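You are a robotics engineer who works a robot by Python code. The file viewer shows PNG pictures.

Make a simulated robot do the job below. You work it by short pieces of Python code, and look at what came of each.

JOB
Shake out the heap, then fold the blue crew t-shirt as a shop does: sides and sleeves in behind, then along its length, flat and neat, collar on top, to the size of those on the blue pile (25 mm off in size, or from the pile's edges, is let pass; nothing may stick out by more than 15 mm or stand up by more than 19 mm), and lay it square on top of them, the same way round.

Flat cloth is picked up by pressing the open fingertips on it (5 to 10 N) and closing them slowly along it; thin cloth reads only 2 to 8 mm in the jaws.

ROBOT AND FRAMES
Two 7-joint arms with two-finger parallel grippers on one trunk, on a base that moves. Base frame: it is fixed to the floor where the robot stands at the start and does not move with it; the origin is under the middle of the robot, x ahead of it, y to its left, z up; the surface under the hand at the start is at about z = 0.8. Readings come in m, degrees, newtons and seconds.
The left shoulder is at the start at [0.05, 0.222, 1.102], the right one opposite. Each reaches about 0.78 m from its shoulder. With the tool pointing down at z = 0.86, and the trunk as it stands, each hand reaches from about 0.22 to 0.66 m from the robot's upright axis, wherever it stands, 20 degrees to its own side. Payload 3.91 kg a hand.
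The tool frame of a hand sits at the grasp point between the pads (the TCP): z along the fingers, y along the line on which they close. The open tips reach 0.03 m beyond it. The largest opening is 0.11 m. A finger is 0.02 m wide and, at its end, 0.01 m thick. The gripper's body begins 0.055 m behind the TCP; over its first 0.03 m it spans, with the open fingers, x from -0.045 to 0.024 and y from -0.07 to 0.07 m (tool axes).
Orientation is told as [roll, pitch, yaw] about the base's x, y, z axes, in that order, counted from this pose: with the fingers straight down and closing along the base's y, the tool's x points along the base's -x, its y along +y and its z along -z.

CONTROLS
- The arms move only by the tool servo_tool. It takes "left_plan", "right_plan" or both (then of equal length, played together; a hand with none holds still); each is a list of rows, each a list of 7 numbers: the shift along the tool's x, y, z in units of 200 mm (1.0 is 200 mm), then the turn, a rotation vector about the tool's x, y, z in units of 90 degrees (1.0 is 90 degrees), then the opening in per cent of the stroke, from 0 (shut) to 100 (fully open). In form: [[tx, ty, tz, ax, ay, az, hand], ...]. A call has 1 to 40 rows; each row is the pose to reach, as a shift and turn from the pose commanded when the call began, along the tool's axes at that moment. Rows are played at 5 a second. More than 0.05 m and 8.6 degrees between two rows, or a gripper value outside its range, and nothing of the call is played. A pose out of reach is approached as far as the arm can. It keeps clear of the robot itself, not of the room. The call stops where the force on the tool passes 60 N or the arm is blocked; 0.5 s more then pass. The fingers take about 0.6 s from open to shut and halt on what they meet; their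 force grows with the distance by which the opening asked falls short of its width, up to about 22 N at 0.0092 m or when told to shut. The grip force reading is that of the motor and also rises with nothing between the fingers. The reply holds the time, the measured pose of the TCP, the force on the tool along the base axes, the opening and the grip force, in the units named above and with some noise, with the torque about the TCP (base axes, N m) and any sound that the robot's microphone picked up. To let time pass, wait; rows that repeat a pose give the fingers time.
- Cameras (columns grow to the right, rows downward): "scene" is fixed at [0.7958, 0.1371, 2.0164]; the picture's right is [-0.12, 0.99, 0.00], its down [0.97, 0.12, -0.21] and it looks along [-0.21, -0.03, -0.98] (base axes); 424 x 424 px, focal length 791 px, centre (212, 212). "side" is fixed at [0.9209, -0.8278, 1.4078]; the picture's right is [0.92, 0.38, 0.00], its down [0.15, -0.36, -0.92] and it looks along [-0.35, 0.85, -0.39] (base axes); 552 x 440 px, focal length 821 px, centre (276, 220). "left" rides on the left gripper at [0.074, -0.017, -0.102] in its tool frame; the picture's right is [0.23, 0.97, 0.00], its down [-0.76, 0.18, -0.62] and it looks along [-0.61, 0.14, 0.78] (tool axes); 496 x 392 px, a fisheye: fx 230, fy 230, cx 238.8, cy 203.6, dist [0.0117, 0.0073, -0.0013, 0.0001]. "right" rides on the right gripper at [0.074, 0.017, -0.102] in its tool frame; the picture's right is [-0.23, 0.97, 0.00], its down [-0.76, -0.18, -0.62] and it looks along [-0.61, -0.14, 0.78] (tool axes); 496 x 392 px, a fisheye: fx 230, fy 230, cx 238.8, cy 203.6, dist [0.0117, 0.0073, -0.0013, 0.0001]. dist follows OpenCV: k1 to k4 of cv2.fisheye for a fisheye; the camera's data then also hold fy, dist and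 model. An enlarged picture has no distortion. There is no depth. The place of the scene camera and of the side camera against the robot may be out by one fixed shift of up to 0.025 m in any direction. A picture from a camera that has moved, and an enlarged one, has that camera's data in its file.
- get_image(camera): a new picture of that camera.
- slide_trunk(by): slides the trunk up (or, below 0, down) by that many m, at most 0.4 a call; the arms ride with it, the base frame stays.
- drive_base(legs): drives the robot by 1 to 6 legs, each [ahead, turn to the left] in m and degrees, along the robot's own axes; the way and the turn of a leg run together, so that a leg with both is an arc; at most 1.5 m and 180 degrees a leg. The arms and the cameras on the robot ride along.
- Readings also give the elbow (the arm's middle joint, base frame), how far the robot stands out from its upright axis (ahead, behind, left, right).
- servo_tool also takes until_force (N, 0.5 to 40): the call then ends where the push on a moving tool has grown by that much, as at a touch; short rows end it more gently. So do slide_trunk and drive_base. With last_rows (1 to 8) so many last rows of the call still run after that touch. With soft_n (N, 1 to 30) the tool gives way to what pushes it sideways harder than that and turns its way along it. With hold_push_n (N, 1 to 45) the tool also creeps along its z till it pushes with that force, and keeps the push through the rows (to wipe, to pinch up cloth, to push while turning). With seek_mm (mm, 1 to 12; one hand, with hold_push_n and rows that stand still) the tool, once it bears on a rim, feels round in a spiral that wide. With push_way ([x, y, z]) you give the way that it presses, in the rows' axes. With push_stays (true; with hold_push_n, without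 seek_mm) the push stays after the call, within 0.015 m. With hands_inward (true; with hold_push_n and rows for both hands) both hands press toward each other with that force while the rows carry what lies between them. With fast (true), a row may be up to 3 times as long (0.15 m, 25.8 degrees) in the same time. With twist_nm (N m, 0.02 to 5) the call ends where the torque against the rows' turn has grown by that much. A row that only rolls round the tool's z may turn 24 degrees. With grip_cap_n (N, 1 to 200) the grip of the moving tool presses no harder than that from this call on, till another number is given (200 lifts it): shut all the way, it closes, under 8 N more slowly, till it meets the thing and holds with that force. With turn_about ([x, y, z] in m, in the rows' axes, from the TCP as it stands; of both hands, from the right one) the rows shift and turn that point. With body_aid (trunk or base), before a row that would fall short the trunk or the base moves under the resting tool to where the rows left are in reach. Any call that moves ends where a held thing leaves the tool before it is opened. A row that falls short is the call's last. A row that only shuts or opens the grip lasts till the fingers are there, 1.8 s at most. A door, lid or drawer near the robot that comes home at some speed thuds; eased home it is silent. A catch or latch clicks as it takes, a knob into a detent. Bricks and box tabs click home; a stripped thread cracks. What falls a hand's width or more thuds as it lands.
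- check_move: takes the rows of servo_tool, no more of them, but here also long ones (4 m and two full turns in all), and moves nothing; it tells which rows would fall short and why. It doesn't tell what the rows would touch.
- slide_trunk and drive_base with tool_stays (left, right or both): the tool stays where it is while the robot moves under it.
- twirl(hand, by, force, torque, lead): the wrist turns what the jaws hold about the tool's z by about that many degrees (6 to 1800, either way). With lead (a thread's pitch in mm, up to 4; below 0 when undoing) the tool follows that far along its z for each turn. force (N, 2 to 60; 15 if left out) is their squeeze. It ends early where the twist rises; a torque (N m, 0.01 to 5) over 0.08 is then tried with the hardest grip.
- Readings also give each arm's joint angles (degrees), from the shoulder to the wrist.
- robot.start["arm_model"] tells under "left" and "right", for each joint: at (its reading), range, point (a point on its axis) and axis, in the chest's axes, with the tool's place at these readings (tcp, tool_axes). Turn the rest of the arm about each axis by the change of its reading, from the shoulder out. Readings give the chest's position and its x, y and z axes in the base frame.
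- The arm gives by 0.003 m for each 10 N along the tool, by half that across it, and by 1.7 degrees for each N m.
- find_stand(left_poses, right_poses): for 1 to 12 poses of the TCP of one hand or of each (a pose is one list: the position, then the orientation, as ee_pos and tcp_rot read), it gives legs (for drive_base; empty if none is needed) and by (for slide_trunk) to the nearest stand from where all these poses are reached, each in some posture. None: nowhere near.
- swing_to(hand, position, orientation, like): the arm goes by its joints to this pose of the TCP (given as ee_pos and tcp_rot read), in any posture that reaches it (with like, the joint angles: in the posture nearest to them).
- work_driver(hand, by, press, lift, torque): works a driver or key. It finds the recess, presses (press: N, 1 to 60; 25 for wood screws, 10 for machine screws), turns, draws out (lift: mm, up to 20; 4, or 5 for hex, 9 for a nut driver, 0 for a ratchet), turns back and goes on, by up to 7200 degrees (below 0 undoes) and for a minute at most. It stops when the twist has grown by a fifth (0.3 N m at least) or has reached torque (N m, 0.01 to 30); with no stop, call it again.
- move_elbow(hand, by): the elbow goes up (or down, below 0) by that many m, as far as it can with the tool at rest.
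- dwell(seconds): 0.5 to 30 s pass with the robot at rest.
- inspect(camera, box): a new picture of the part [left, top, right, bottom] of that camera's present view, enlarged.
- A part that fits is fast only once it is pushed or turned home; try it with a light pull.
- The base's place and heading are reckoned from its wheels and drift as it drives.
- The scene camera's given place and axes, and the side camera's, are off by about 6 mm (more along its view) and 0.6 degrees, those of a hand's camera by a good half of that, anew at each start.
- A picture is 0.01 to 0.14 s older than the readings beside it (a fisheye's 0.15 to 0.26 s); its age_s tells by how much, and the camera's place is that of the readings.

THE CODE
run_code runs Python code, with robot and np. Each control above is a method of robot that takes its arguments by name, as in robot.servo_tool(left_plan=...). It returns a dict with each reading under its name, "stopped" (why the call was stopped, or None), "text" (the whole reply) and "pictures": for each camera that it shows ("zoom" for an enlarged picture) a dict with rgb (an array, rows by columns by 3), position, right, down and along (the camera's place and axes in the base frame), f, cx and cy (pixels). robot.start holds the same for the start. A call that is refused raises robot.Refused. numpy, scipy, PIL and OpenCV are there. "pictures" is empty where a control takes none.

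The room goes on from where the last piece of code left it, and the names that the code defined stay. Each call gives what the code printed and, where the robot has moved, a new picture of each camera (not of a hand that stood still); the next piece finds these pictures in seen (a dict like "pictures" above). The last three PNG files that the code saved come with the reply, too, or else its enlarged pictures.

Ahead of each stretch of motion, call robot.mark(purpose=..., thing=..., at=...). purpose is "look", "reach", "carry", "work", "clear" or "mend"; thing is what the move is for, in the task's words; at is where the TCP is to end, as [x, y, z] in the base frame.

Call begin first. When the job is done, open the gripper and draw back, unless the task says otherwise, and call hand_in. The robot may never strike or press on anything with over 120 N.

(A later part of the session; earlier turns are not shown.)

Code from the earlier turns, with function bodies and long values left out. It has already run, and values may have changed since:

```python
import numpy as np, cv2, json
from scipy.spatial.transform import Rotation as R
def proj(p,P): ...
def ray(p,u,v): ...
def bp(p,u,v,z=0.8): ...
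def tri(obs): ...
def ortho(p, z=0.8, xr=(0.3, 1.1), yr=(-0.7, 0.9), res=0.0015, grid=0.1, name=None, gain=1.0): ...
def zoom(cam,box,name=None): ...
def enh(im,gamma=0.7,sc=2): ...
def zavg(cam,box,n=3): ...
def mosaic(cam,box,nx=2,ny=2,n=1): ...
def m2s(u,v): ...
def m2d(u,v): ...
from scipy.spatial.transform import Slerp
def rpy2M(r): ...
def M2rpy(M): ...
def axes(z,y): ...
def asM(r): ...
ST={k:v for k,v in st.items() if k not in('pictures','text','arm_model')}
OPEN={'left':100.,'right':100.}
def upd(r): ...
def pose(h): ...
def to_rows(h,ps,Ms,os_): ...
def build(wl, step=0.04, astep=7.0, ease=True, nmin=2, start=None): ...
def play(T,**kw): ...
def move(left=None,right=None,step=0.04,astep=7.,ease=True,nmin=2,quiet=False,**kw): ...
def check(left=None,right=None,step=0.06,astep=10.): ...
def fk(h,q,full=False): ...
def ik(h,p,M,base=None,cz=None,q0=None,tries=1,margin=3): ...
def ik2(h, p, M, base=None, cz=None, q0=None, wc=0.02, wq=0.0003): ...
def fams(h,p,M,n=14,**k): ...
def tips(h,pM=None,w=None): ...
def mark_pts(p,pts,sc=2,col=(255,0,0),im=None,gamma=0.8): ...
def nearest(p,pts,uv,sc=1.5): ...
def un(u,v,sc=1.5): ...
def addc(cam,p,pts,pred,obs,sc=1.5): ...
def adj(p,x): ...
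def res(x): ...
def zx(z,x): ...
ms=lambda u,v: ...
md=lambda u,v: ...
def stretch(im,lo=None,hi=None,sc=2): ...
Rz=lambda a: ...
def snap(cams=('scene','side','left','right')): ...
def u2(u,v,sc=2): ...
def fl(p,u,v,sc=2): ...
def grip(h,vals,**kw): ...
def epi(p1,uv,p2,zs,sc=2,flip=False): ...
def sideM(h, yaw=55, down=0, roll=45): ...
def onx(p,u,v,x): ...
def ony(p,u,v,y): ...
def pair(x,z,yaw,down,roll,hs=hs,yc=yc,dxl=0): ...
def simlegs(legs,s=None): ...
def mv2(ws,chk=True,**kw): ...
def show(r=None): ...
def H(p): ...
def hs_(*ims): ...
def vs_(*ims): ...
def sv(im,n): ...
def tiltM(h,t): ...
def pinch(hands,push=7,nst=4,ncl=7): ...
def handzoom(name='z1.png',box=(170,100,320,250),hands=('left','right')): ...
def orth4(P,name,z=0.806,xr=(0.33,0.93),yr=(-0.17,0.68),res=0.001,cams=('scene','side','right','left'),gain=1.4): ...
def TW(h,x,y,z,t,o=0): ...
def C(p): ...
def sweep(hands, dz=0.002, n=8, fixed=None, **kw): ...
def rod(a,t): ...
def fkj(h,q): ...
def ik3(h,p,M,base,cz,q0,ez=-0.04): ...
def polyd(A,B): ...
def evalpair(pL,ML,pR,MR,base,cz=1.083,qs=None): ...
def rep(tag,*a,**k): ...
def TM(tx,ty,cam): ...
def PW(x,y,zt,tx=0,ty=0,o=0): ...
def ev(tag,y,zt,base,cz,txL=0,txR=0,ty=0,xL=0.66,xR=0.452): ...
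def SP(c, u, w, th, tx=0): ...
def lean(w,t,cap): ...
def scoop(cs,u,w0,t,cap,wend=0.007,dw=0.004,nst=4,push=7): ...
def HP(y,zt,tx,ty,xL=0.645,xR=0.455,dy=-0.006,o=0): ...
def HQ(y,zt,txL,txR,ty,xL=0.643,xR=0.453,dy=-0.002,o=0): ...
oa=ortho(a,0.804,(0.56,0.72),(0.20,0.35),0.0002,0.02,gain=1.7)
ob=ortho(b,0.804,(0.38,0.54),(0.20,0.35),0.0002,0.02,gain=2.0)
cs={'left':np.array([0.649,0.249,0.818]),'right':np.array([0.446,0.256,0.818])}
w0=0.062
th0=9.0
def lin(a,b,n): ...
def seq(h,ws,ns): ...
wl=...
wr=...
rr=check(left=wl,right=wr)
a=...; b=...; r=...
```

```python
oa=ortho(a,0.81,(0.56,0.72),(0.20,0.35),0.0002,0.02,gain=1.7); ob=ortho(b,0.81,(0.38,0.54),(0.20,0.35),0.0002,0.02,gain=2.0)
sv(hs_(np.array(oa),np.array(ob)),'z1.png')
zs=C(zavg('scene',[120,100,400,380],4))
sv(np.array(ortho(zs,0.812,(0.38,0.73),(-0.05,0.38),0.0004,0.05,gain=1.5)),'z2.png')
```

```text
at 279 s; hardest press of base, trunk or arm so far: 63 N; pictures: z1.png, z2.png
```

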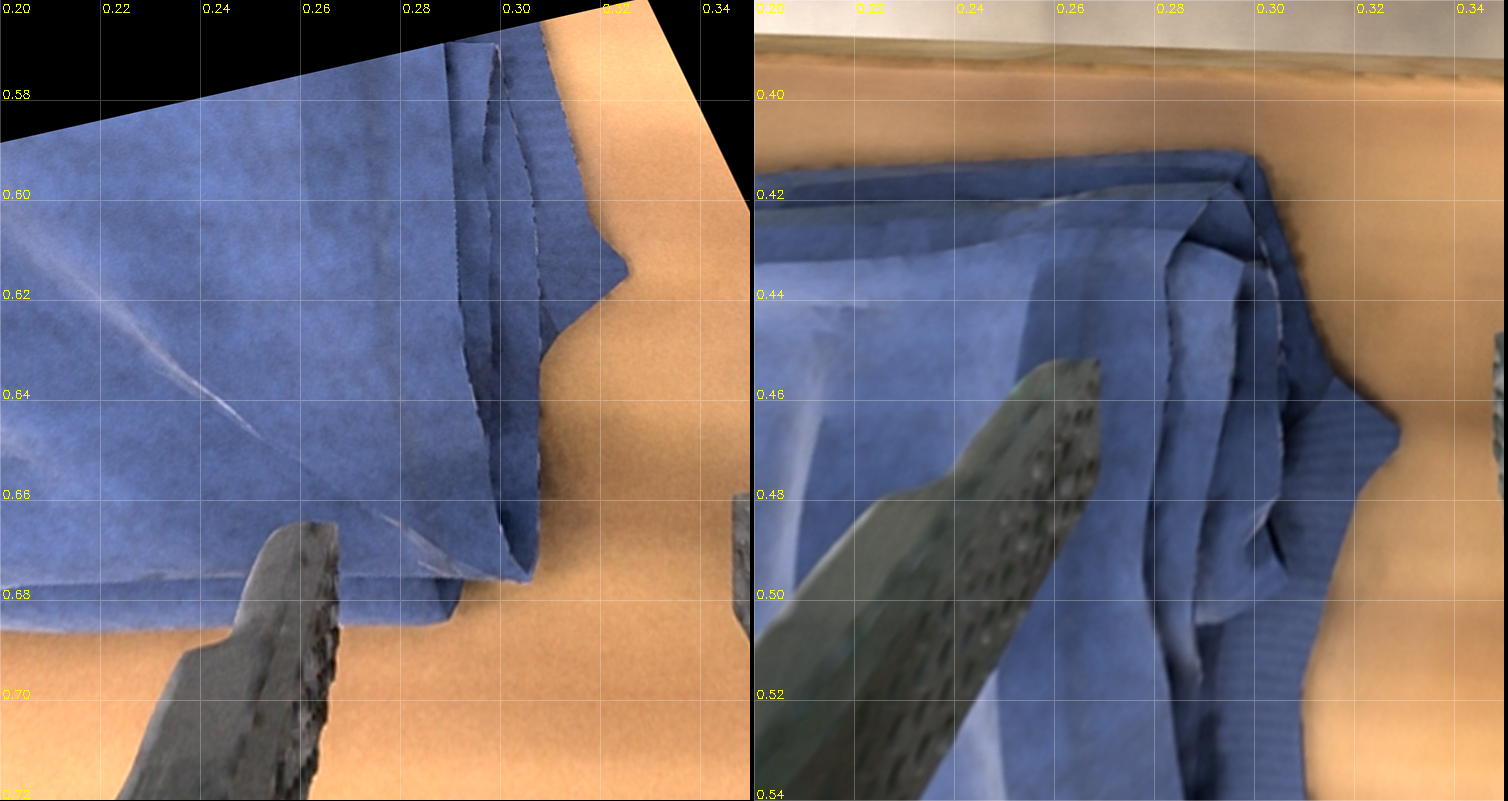

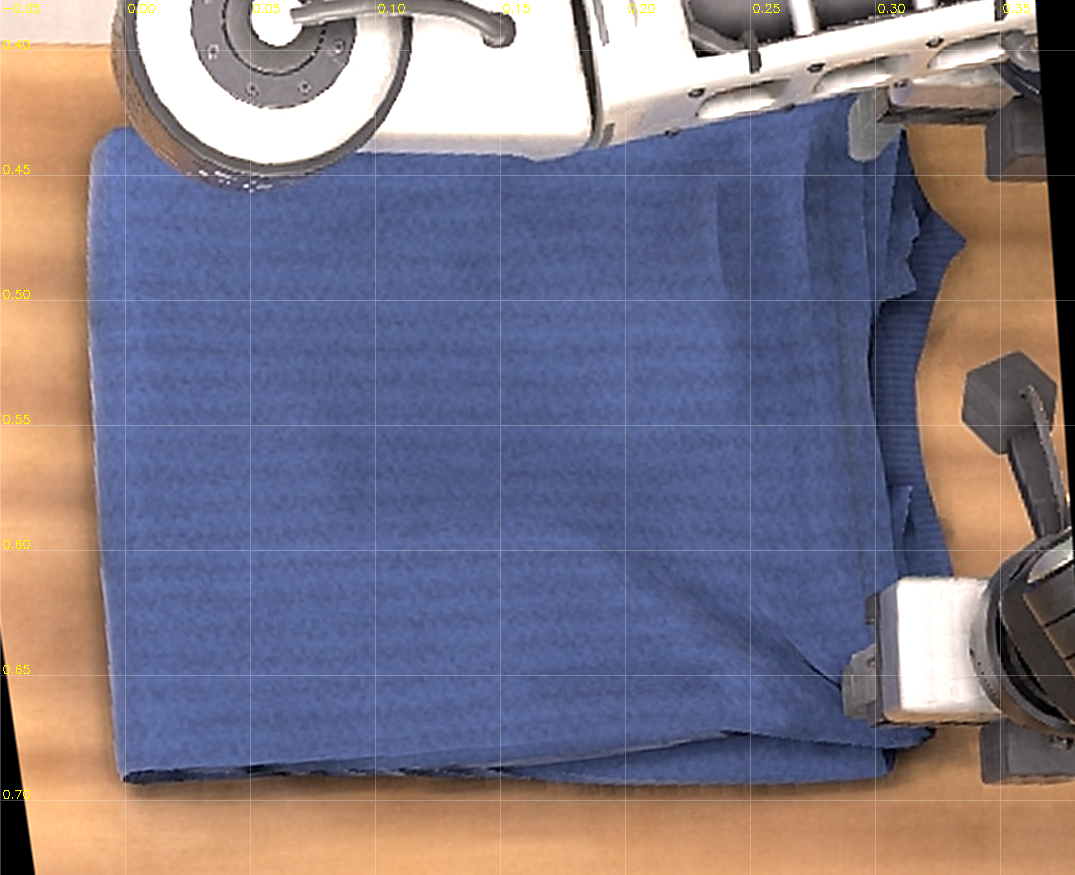

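```python
cs={'left':np.array([0.652,0.250,0.8112]),'right':np.array([0.443,0.254,0.8115])}
wl=[SP([0.653,0.276,0.822],1,w0,8),SP([0.653,0.275,0.811],1,w0,8),SP(cs['left'],1,w0,8)]
wr=[SP([0.443,0.266,0.822],1,w0,8),SP([0.443,0.265,0.8115],1,w0,8),SP(cs['right'],1,w0,8)]
robot.mark(purpose='reach',thing='hem and shoulders of the folded t-shirt',at=wl[-1][0].tolist())
r=play({'left':seq('left',wl,[2,2,4]),'right':seq('right',wr,[2,2,4])}); show(r)
a=zavg('left',[140,60,340,260],2); b=zavg('right',[140,60,340,260],2)
sv(hs_(enh(a['rgb']*1.4),enh(b['rgb']*1.6)),'z1.png')
sv(enh(zavg('side',[210,220,430,340],3)['rgb']*1.3),'z2.png')
oa=ortho(a,0.808,(0.56,0.72),(0.20,0.35),0.0002,0.02,gain=1.7); ob=ortho(b,0.808,(0.38,0.54),(0.20,0.35),0.0002,0.02,gain=2.0)
sv(hs_(np.array(oa),np.array(ob)),'z3.png')
```

```text
left joints allow a turn about the tool's z of: [230.0, -110.0] | right joints allow a turn about the tool's z of: [80.0, -270.0]
left [0.652, 0.2848, 0.8373] [-8.0, 0.1, 0.2] F [-0.5, 2.4, 1.2] w 0.0619 g 0.1 q [71, 26, -89, 81, 78, -73, 59] elbow [0.493, 0.546, 1.081]
right [0.4435, 0.2895, 0.8369] [-8.2, -0.1, -0.1] F [-2.0, 2.1, 0.5] w 0.0615 g 0.1 q [74, -5, -105, 96, 74, -87, 102] elbow [0.485, 0.038, 1.087]
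t 281.0 base [0.1612, 0.2277, -3.1] chest [0.1627, 0.2311, 1.1715]
at 281 s; hardest press of base, trunk or arm so far: 63 N; pictures: scene, right, left, side, z1.png, z2.png, z3.png
```

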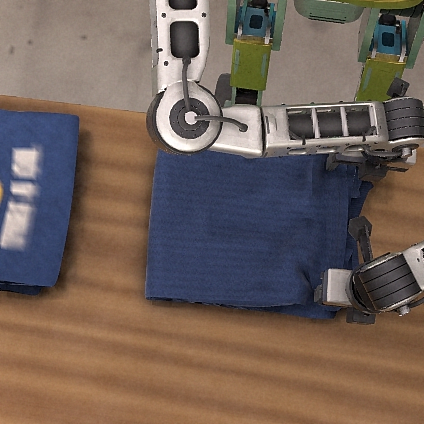

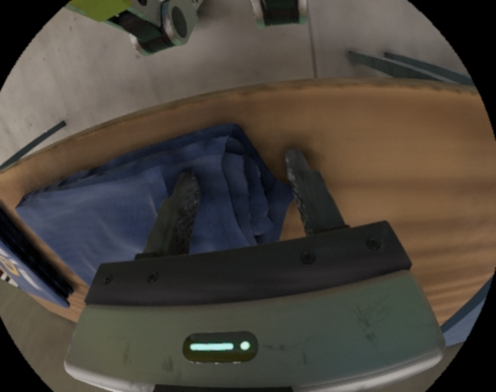

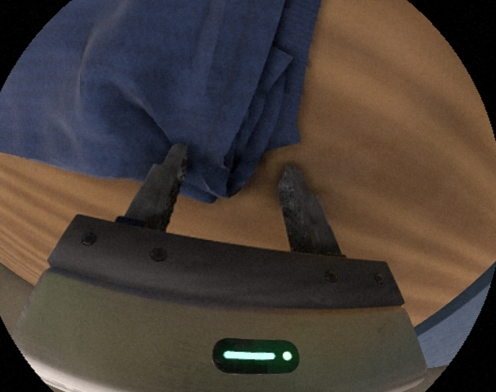

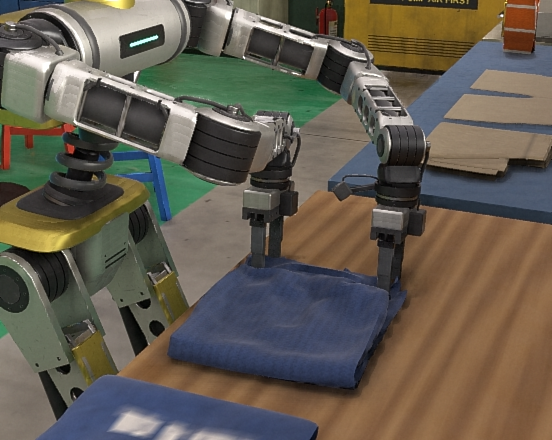

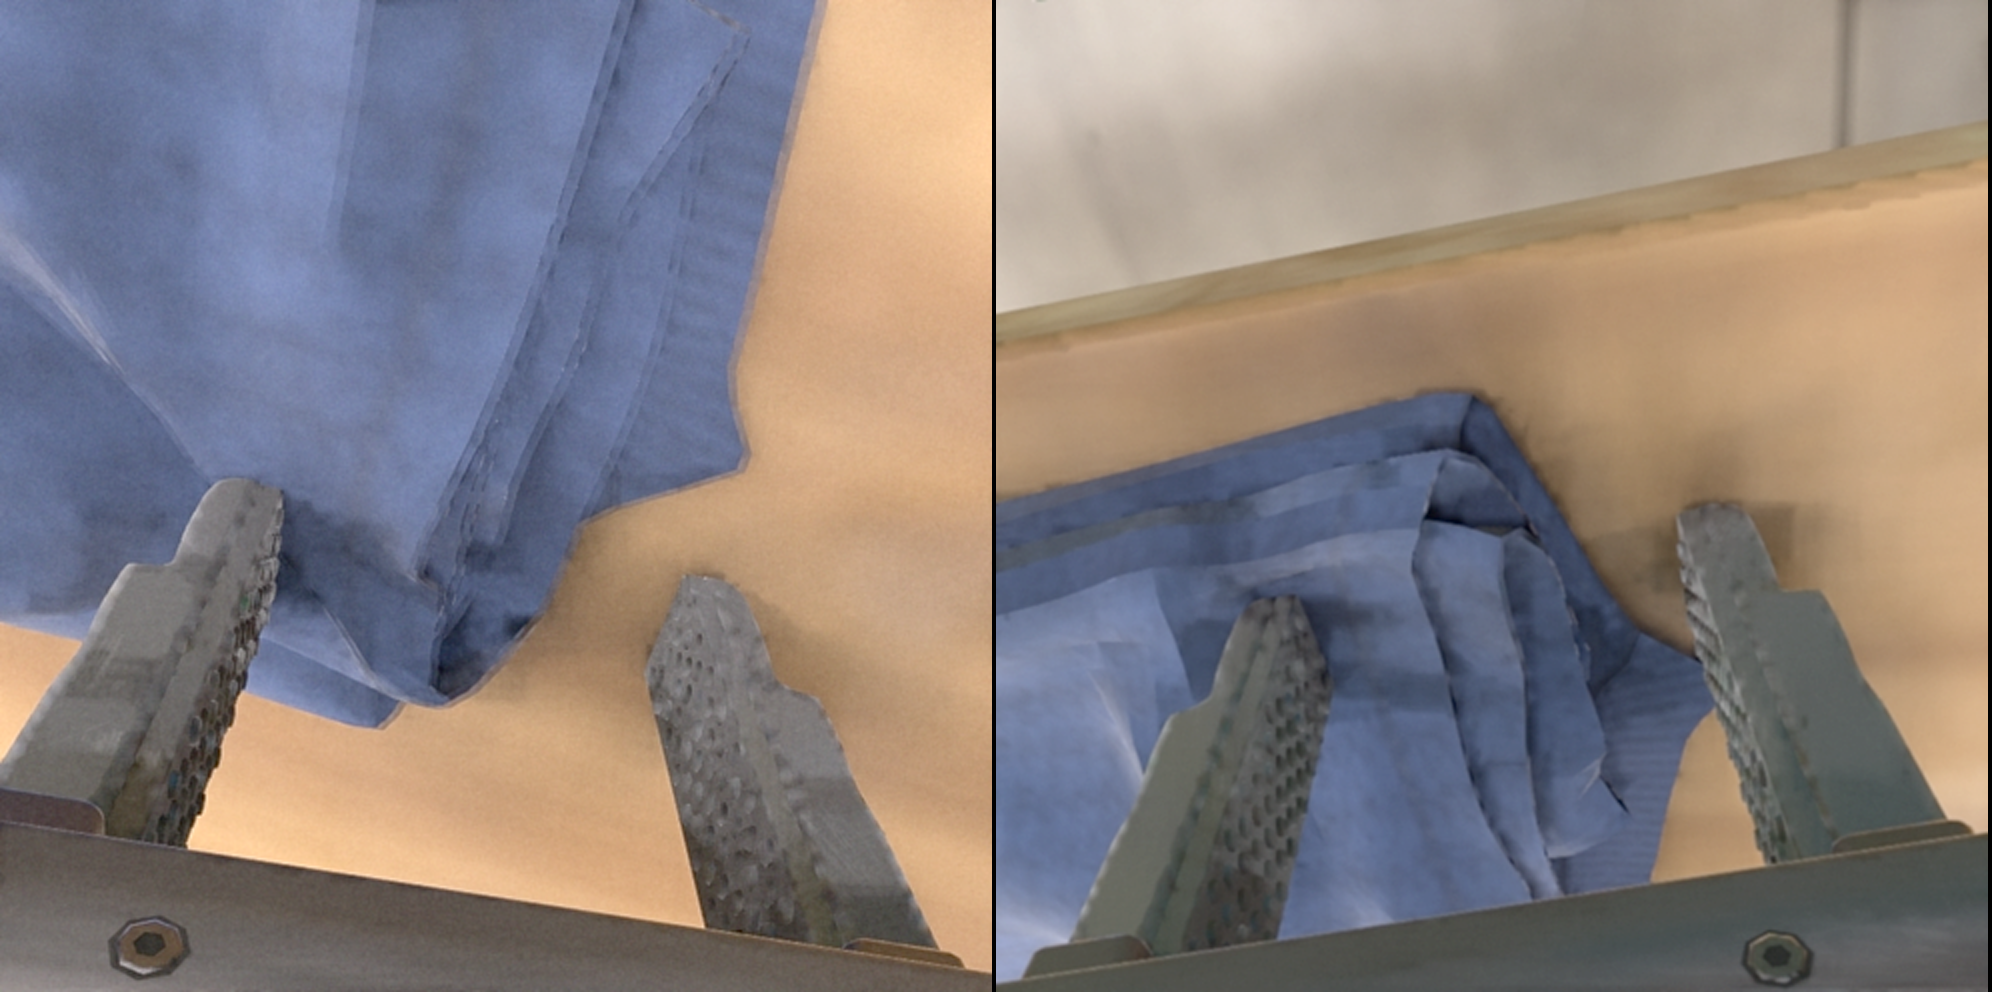

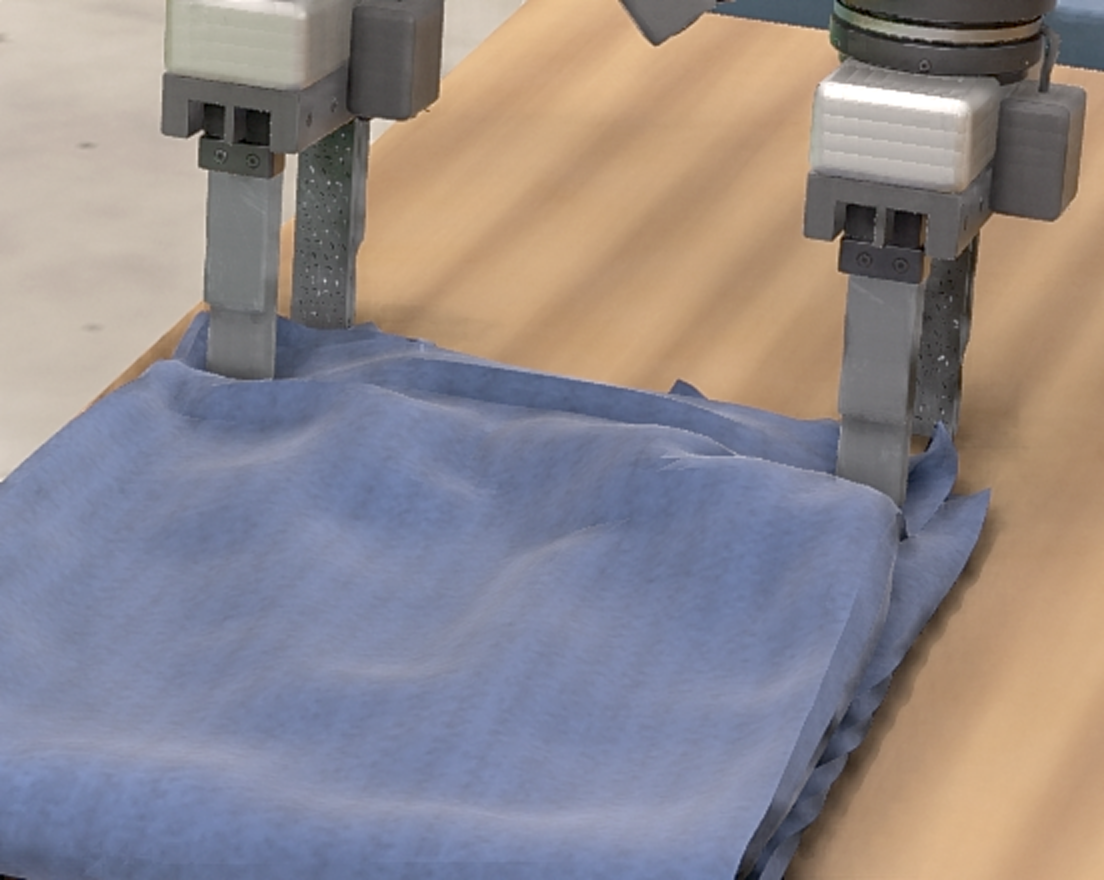

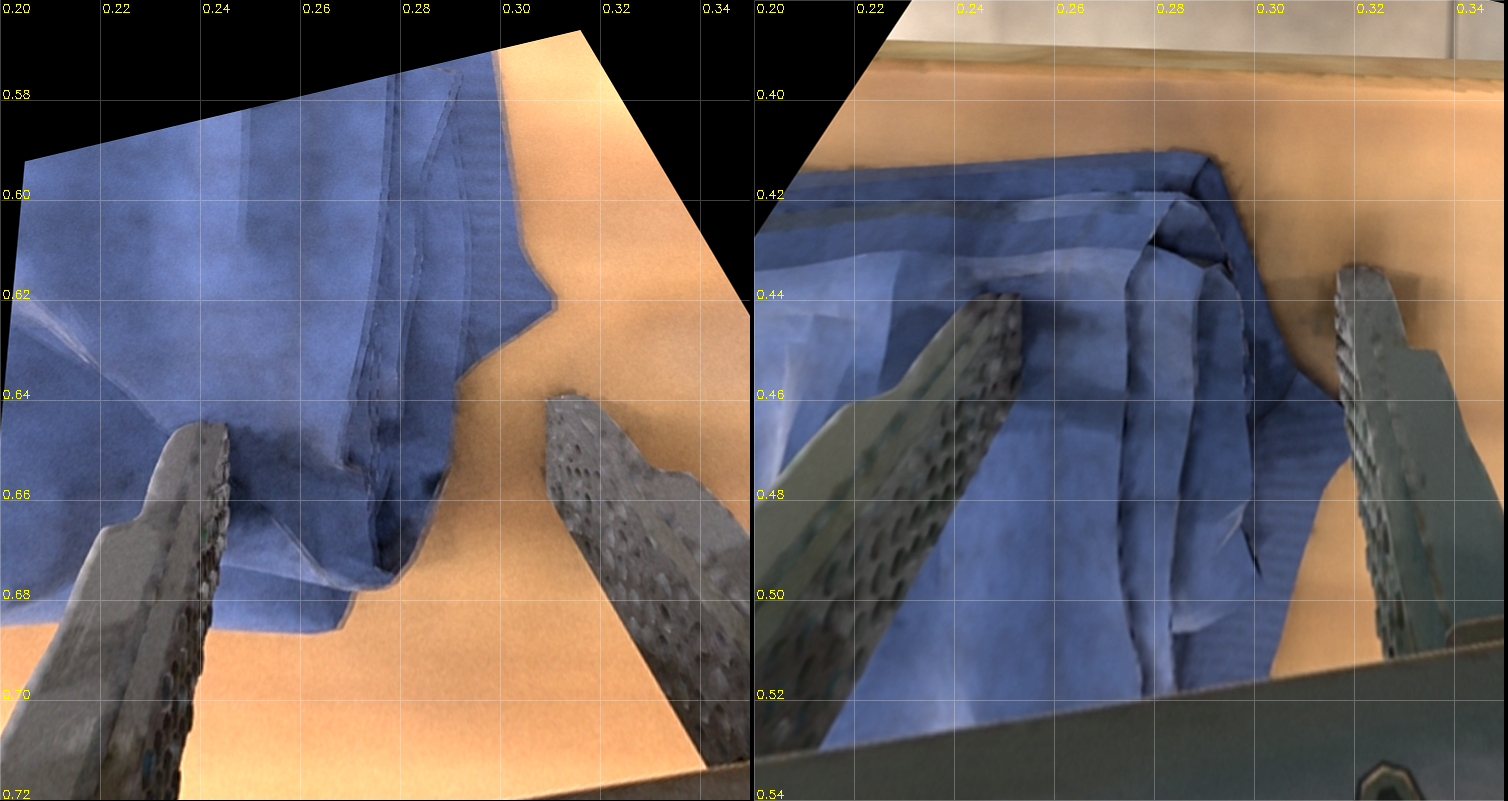

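```python
c=cs['left']
robot.mark(purpose='mend',thing='far hem corner of the t-shirt',at=[0.652,0.27,0.845])
wl=[SP(c,1,0.048,4),SP(c,1,0.006,4)[:2]+(4,),SP(c,1,0.005,4)[:2]+(0,),SP(c,1,0.005,4)[:2]+(0,),SP(c+[0,-0.006,0.012],1,0.005,6)[:2]+(0,),SP(c+[0,-0.020,0.010],1,0.005,8)[:2]+(0,)]
r=play({'left':seq('left',wl,[2,7,1,1,2,3])}); show(r)
a=zavg('left',[140,60,360,280],3)
sv(enh(a['rgb']*1.4),'z1.png')
sv(enh(zavg('side',[310,220,430,340],3)['rgb']*1.3),'z2.png')
sv(np.array(ortho(a,0.805,(0.56,0.72),(0.18,0.35),0.0002,0.02,gain=1.7)),'z3.png')
```

```text
left joints allow a turn about the tool's z of: [230.0, -110.0]
left [0.6519, 0.2362, 0.8508] [-8.0, -0.3, -0.3] F [-1.7, 0.3, -0.2] w 0.0051 g 3.0 q [73, 18, -89, 77, 78, -74, 62] elbow [0.505, 0.507, 1.085]
right [0.4435, 0.2896, 0.837] [-8.2, -0.1, -0.1] F [-1.8, 2.0, 0.5] w 0.0615 g 0.0 q [74, -5, -105, 96, 74, -87, 102] elbow [0.4851, 0.038, 1.088]
t 289.8 base [0.1612, 0.2277, -3.1] chest [0.1626, 0.2312, 1.1717]
at 290 s; hardest press of base, trunk or arm so far: 63 N; pictures: scene, left, side, z1.png, z2.png, z3.png
```

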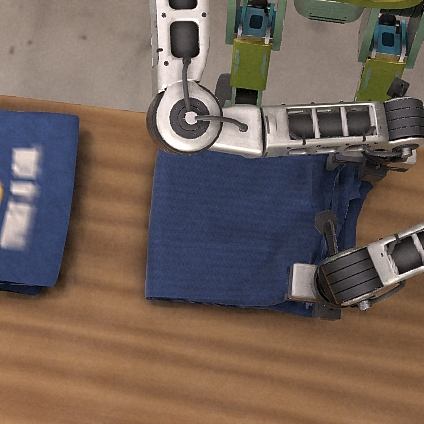

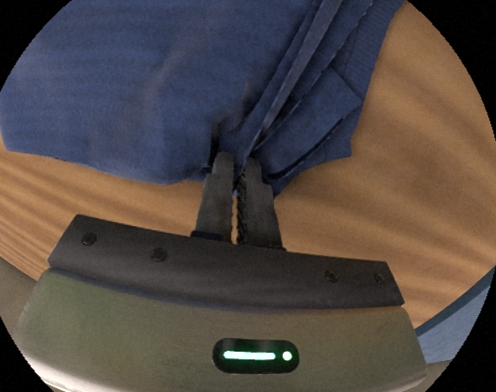

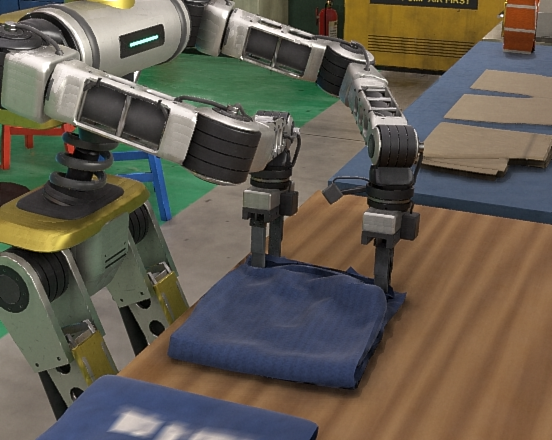

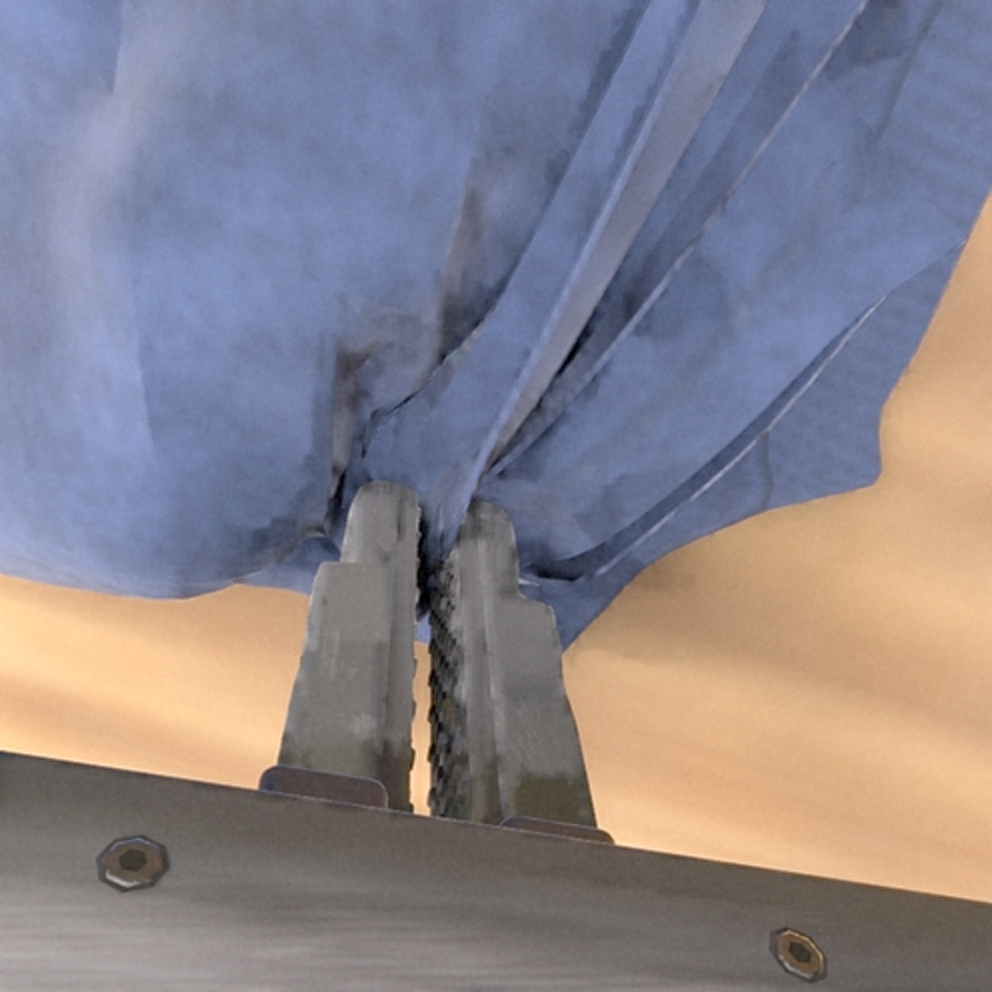

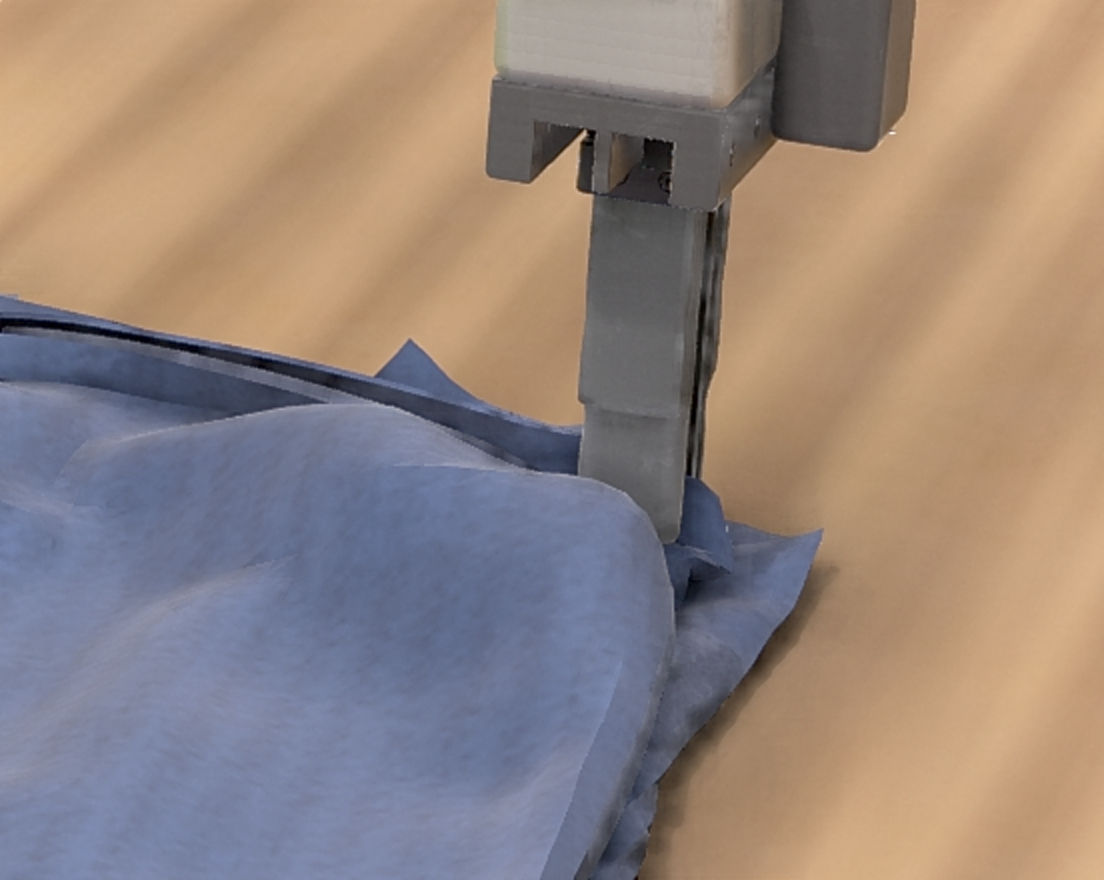

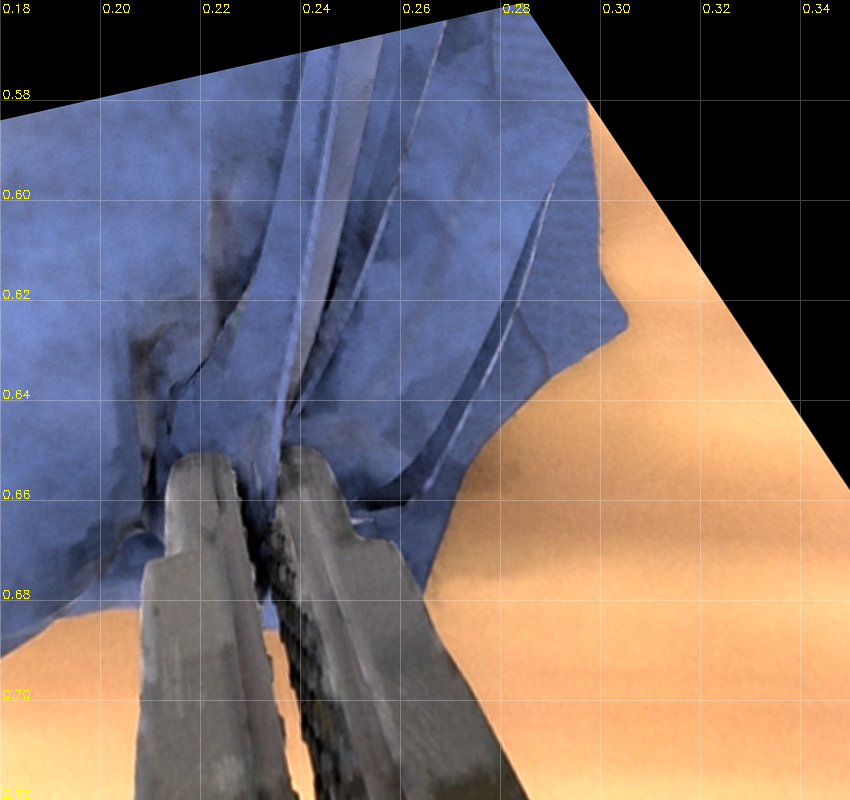

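```python
cs={'left':np.array([0.652,0.227,0.815]),'right':np.array([0.443,0.254,0.8115])}
robot.mark(purpose='reach',thing='hem and shoulders of the folded t-shirt',at=SP(cs['left'],1,w0,8)[0].tolist())
r=play({'left':seq('left',[SP([0.652,0.228,0.821],1,0.03,8),SP([0.652,0.227,0.820],1,w0,8),SP(cs['left'],1,w0,8)],[3,3,1])})
T={}
for h in cs:
    p,M=pose(h); T[h]=([p]*5,[M]*5,[OPEN[h]]*5)
r=play(T,hold_push_n=6); show(r)
for h in cs: 
    t=tips(h); print(h,np.round(t[[0,4]],4),ST.get(h+'_mean force'))
a=zavg('left',[140,60,340,260],2); b=zavg('right',[140,60,340,260],2)
sv(hs_(enh(a['rgb']*1.4),enh(b['rgb']*1.6)),'z1.png')
sv(enh(zavg('side',[210,220,430,340],3)['rgb']*1.3),'z2.png')
```

```text
left joints allow a turn about the tool's z of: [230.0, -110.0] | right joints allow a turn about the tool's z of: [90.0, -270.0]
left [0.6518, 0.261, 0.8366] [-8.2, 0.0, 0.1] F [-0.1, -1.1, 4.3] w 0.0619 g 0.6 q [71, 22, -89, 78, 78, -73, 60] elbow [0.498, 0.526, 1.079]
right [0.4435, 0.289, 0.8354] [-8.0, -0.1, -0.1] F [-2.0, 0.2, 6.0] w 0.0612 g 0.1 q [74, -5, -105, 96, 74, -86, 102] elbow [0.485, 0.037, 1.087]
t 293.1 base [0.1612, 0.2277, -3.1] chest [0.1623, 0.2311, 1.1717]
left [[0.6619 0.2261 0.8113]
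 [0.6618 0.2874 0.8025]] [0.19, -1.01, 3.19]
right [[0.4535 0.2545 0.81  ]
 [0.4536 0.3151 0.8015]] [-2.14, 1.17, 4.28]
at 293 s; hardest press of base, trunk or arm so far: 63 N; pictures: scene, left, side, z1.png, z2.png
```

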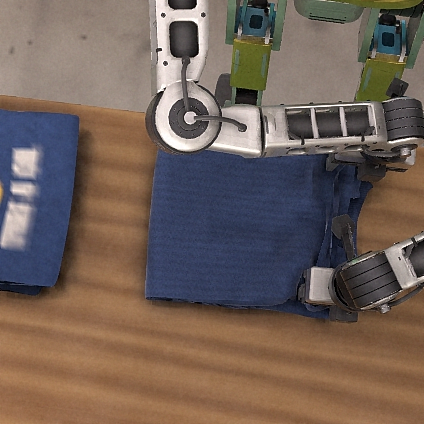

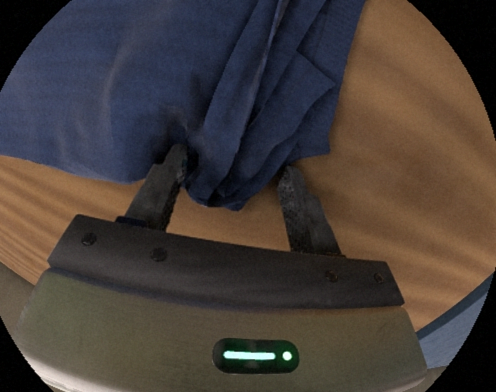

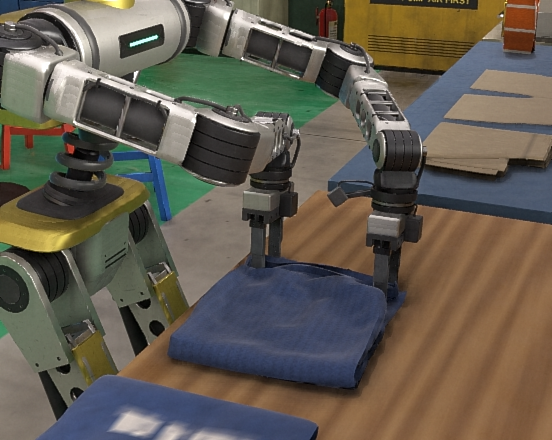

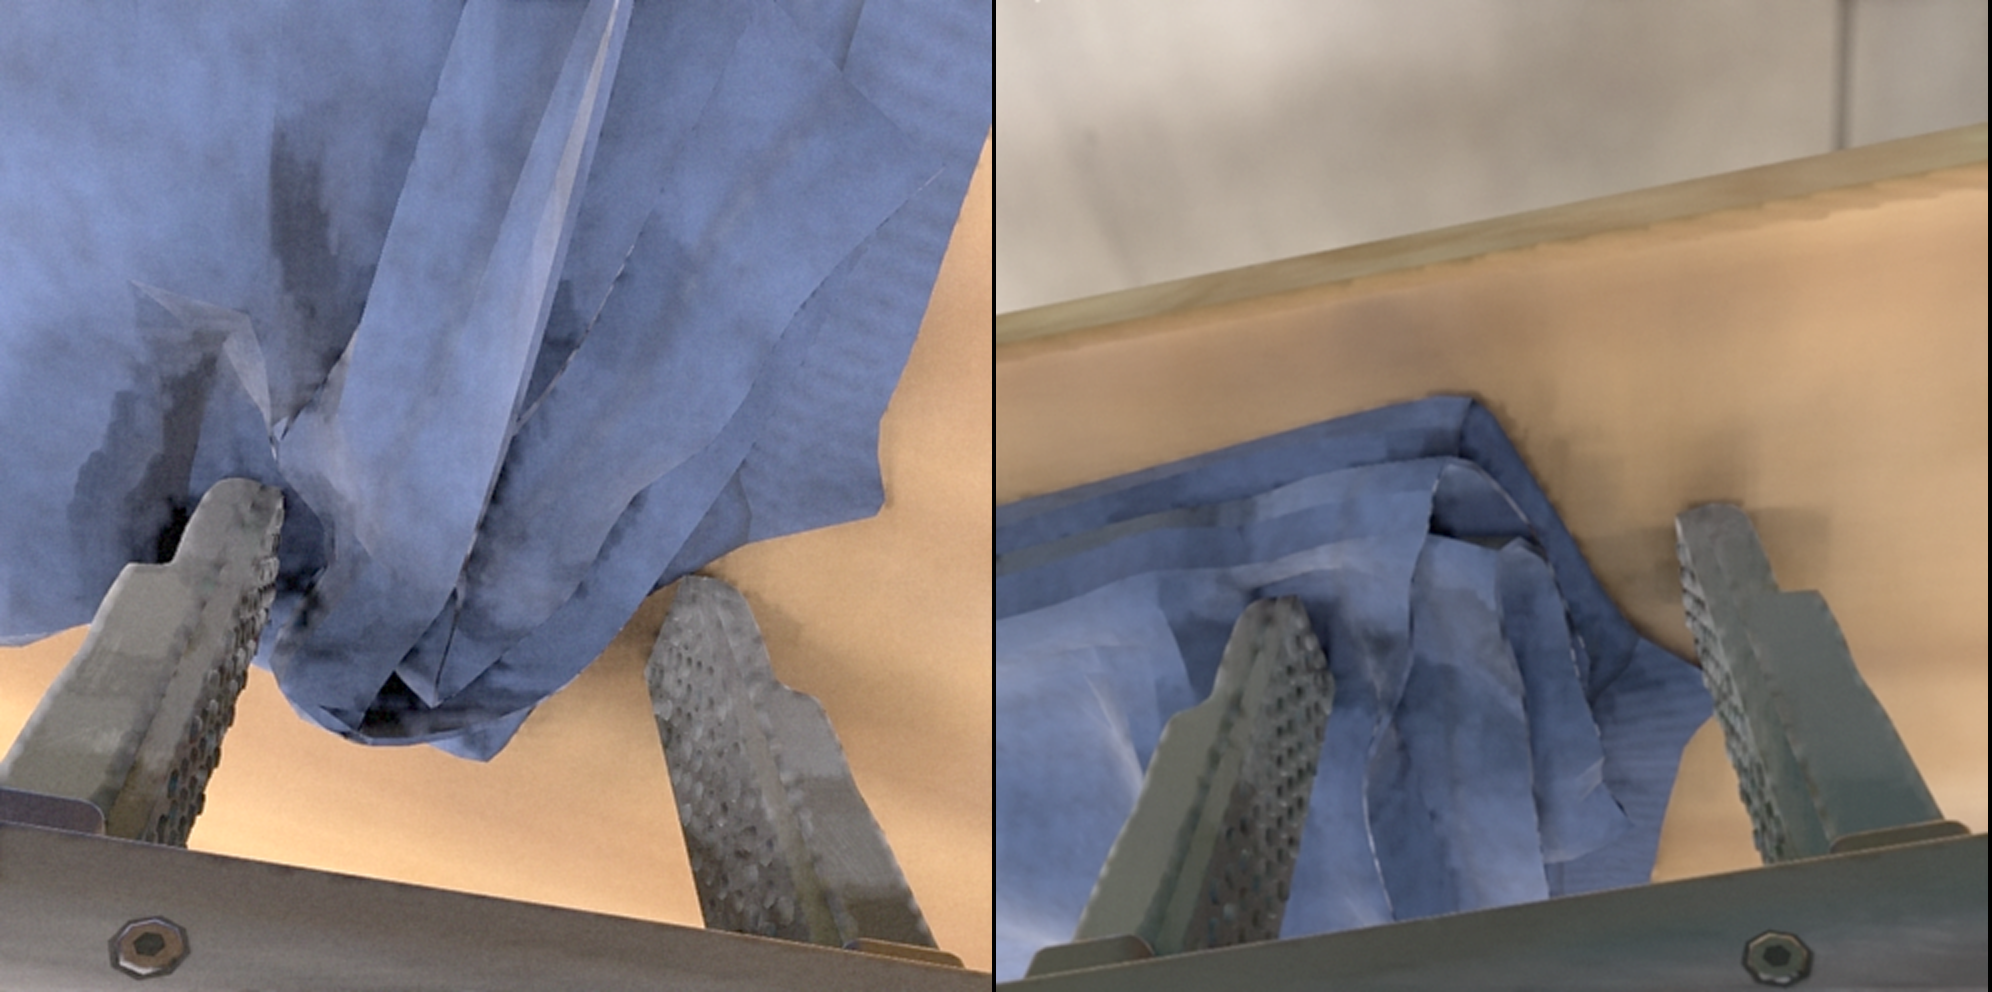

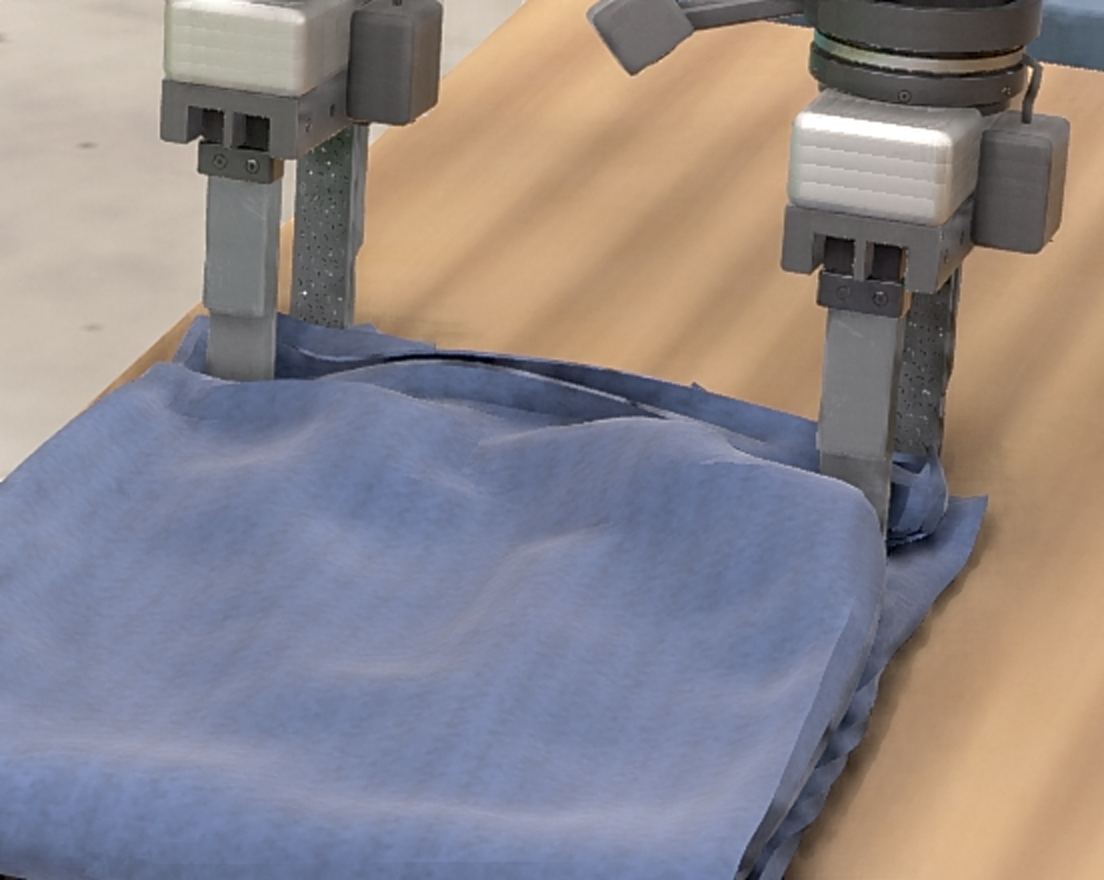

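```python
cs={'left':np.array([0.6518,0.2261,0.8113]),'right':np.array([0.4435,0.2545,0.810])}
tt={'left':0.0117,'right':0.0104}; W0={'left':0.068,'right':0.0625}
T={}
for h,c in cs.items():
    ws=[W0[h]]*3+list(np.linspace(W0[h],0.010,14)[1:])+[0.005,0,0]
    th=lambda w:min(20,np.degrees(np.arcsin(min(1,tt[h]/(w+0.006)))))
    L=[SP(c,1,max(w,0.010),th(max(w,0.010))) for w in ws]
    T[h]=([l[0] for l in L],[l[1] for l in L],[w/0.11*100 for w in ws])
rr=robot.check_move(**{h+'_plan':to_rows(h,*T[h]) for h in T}); print(rr['text'])
if 'short' not in rr['text']:
    robot.mark(purpose='work',thing='pinch shoulders and hem of the folded t-shirt',at=T['left'][0][-1].tolist())
    r=play(T,hold_push_n=7); show(r)
    a=zavg('left',[150,60,350,260],3); b=zavg('right',[150,60,350,260],3)
    sv(hs_(enh(a['rgb']*1.4),enh(b['rgb']*1.6)),'z1.png')
    sv(enh(zavg('side',[210,220,430,340],3)['rgb']*1.3),'z2.png')
```

```text
every row is in reach
left joints allow a turn about the tool's z of: [220.0, -120.0] | right joints allow a turn about the tool's z of: [80.0, -270.0]
left [0.6512, 0.2408, 0.8389] [-20.6, 0.2, -0.2] F [-0.9, 2.4, 7.6] w 0.0116 g 21.5 q [66, 24, -84, 79, 82, -65, 55] elbow [0.487, 0.54, 1.062]
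right [0.4426, 0.2691, 0.8371] [-20.3, -0.3, 0.1] F [-1.8, 0.3, 8.4] w 0.0095 g 22.1 q [75, -10, -108, 92, 78, -96, 102] elbow [0.482, 0.059, 1.091]
t 297.1 base [0.1612, 0.2277, -3.1] chest [0.1619, 0.2313, 1.1717]
at 297 s; hardest press of base, trunk or arm so far: 63 N; pictures: scene, right, left, side, z1.png, z2.png
```

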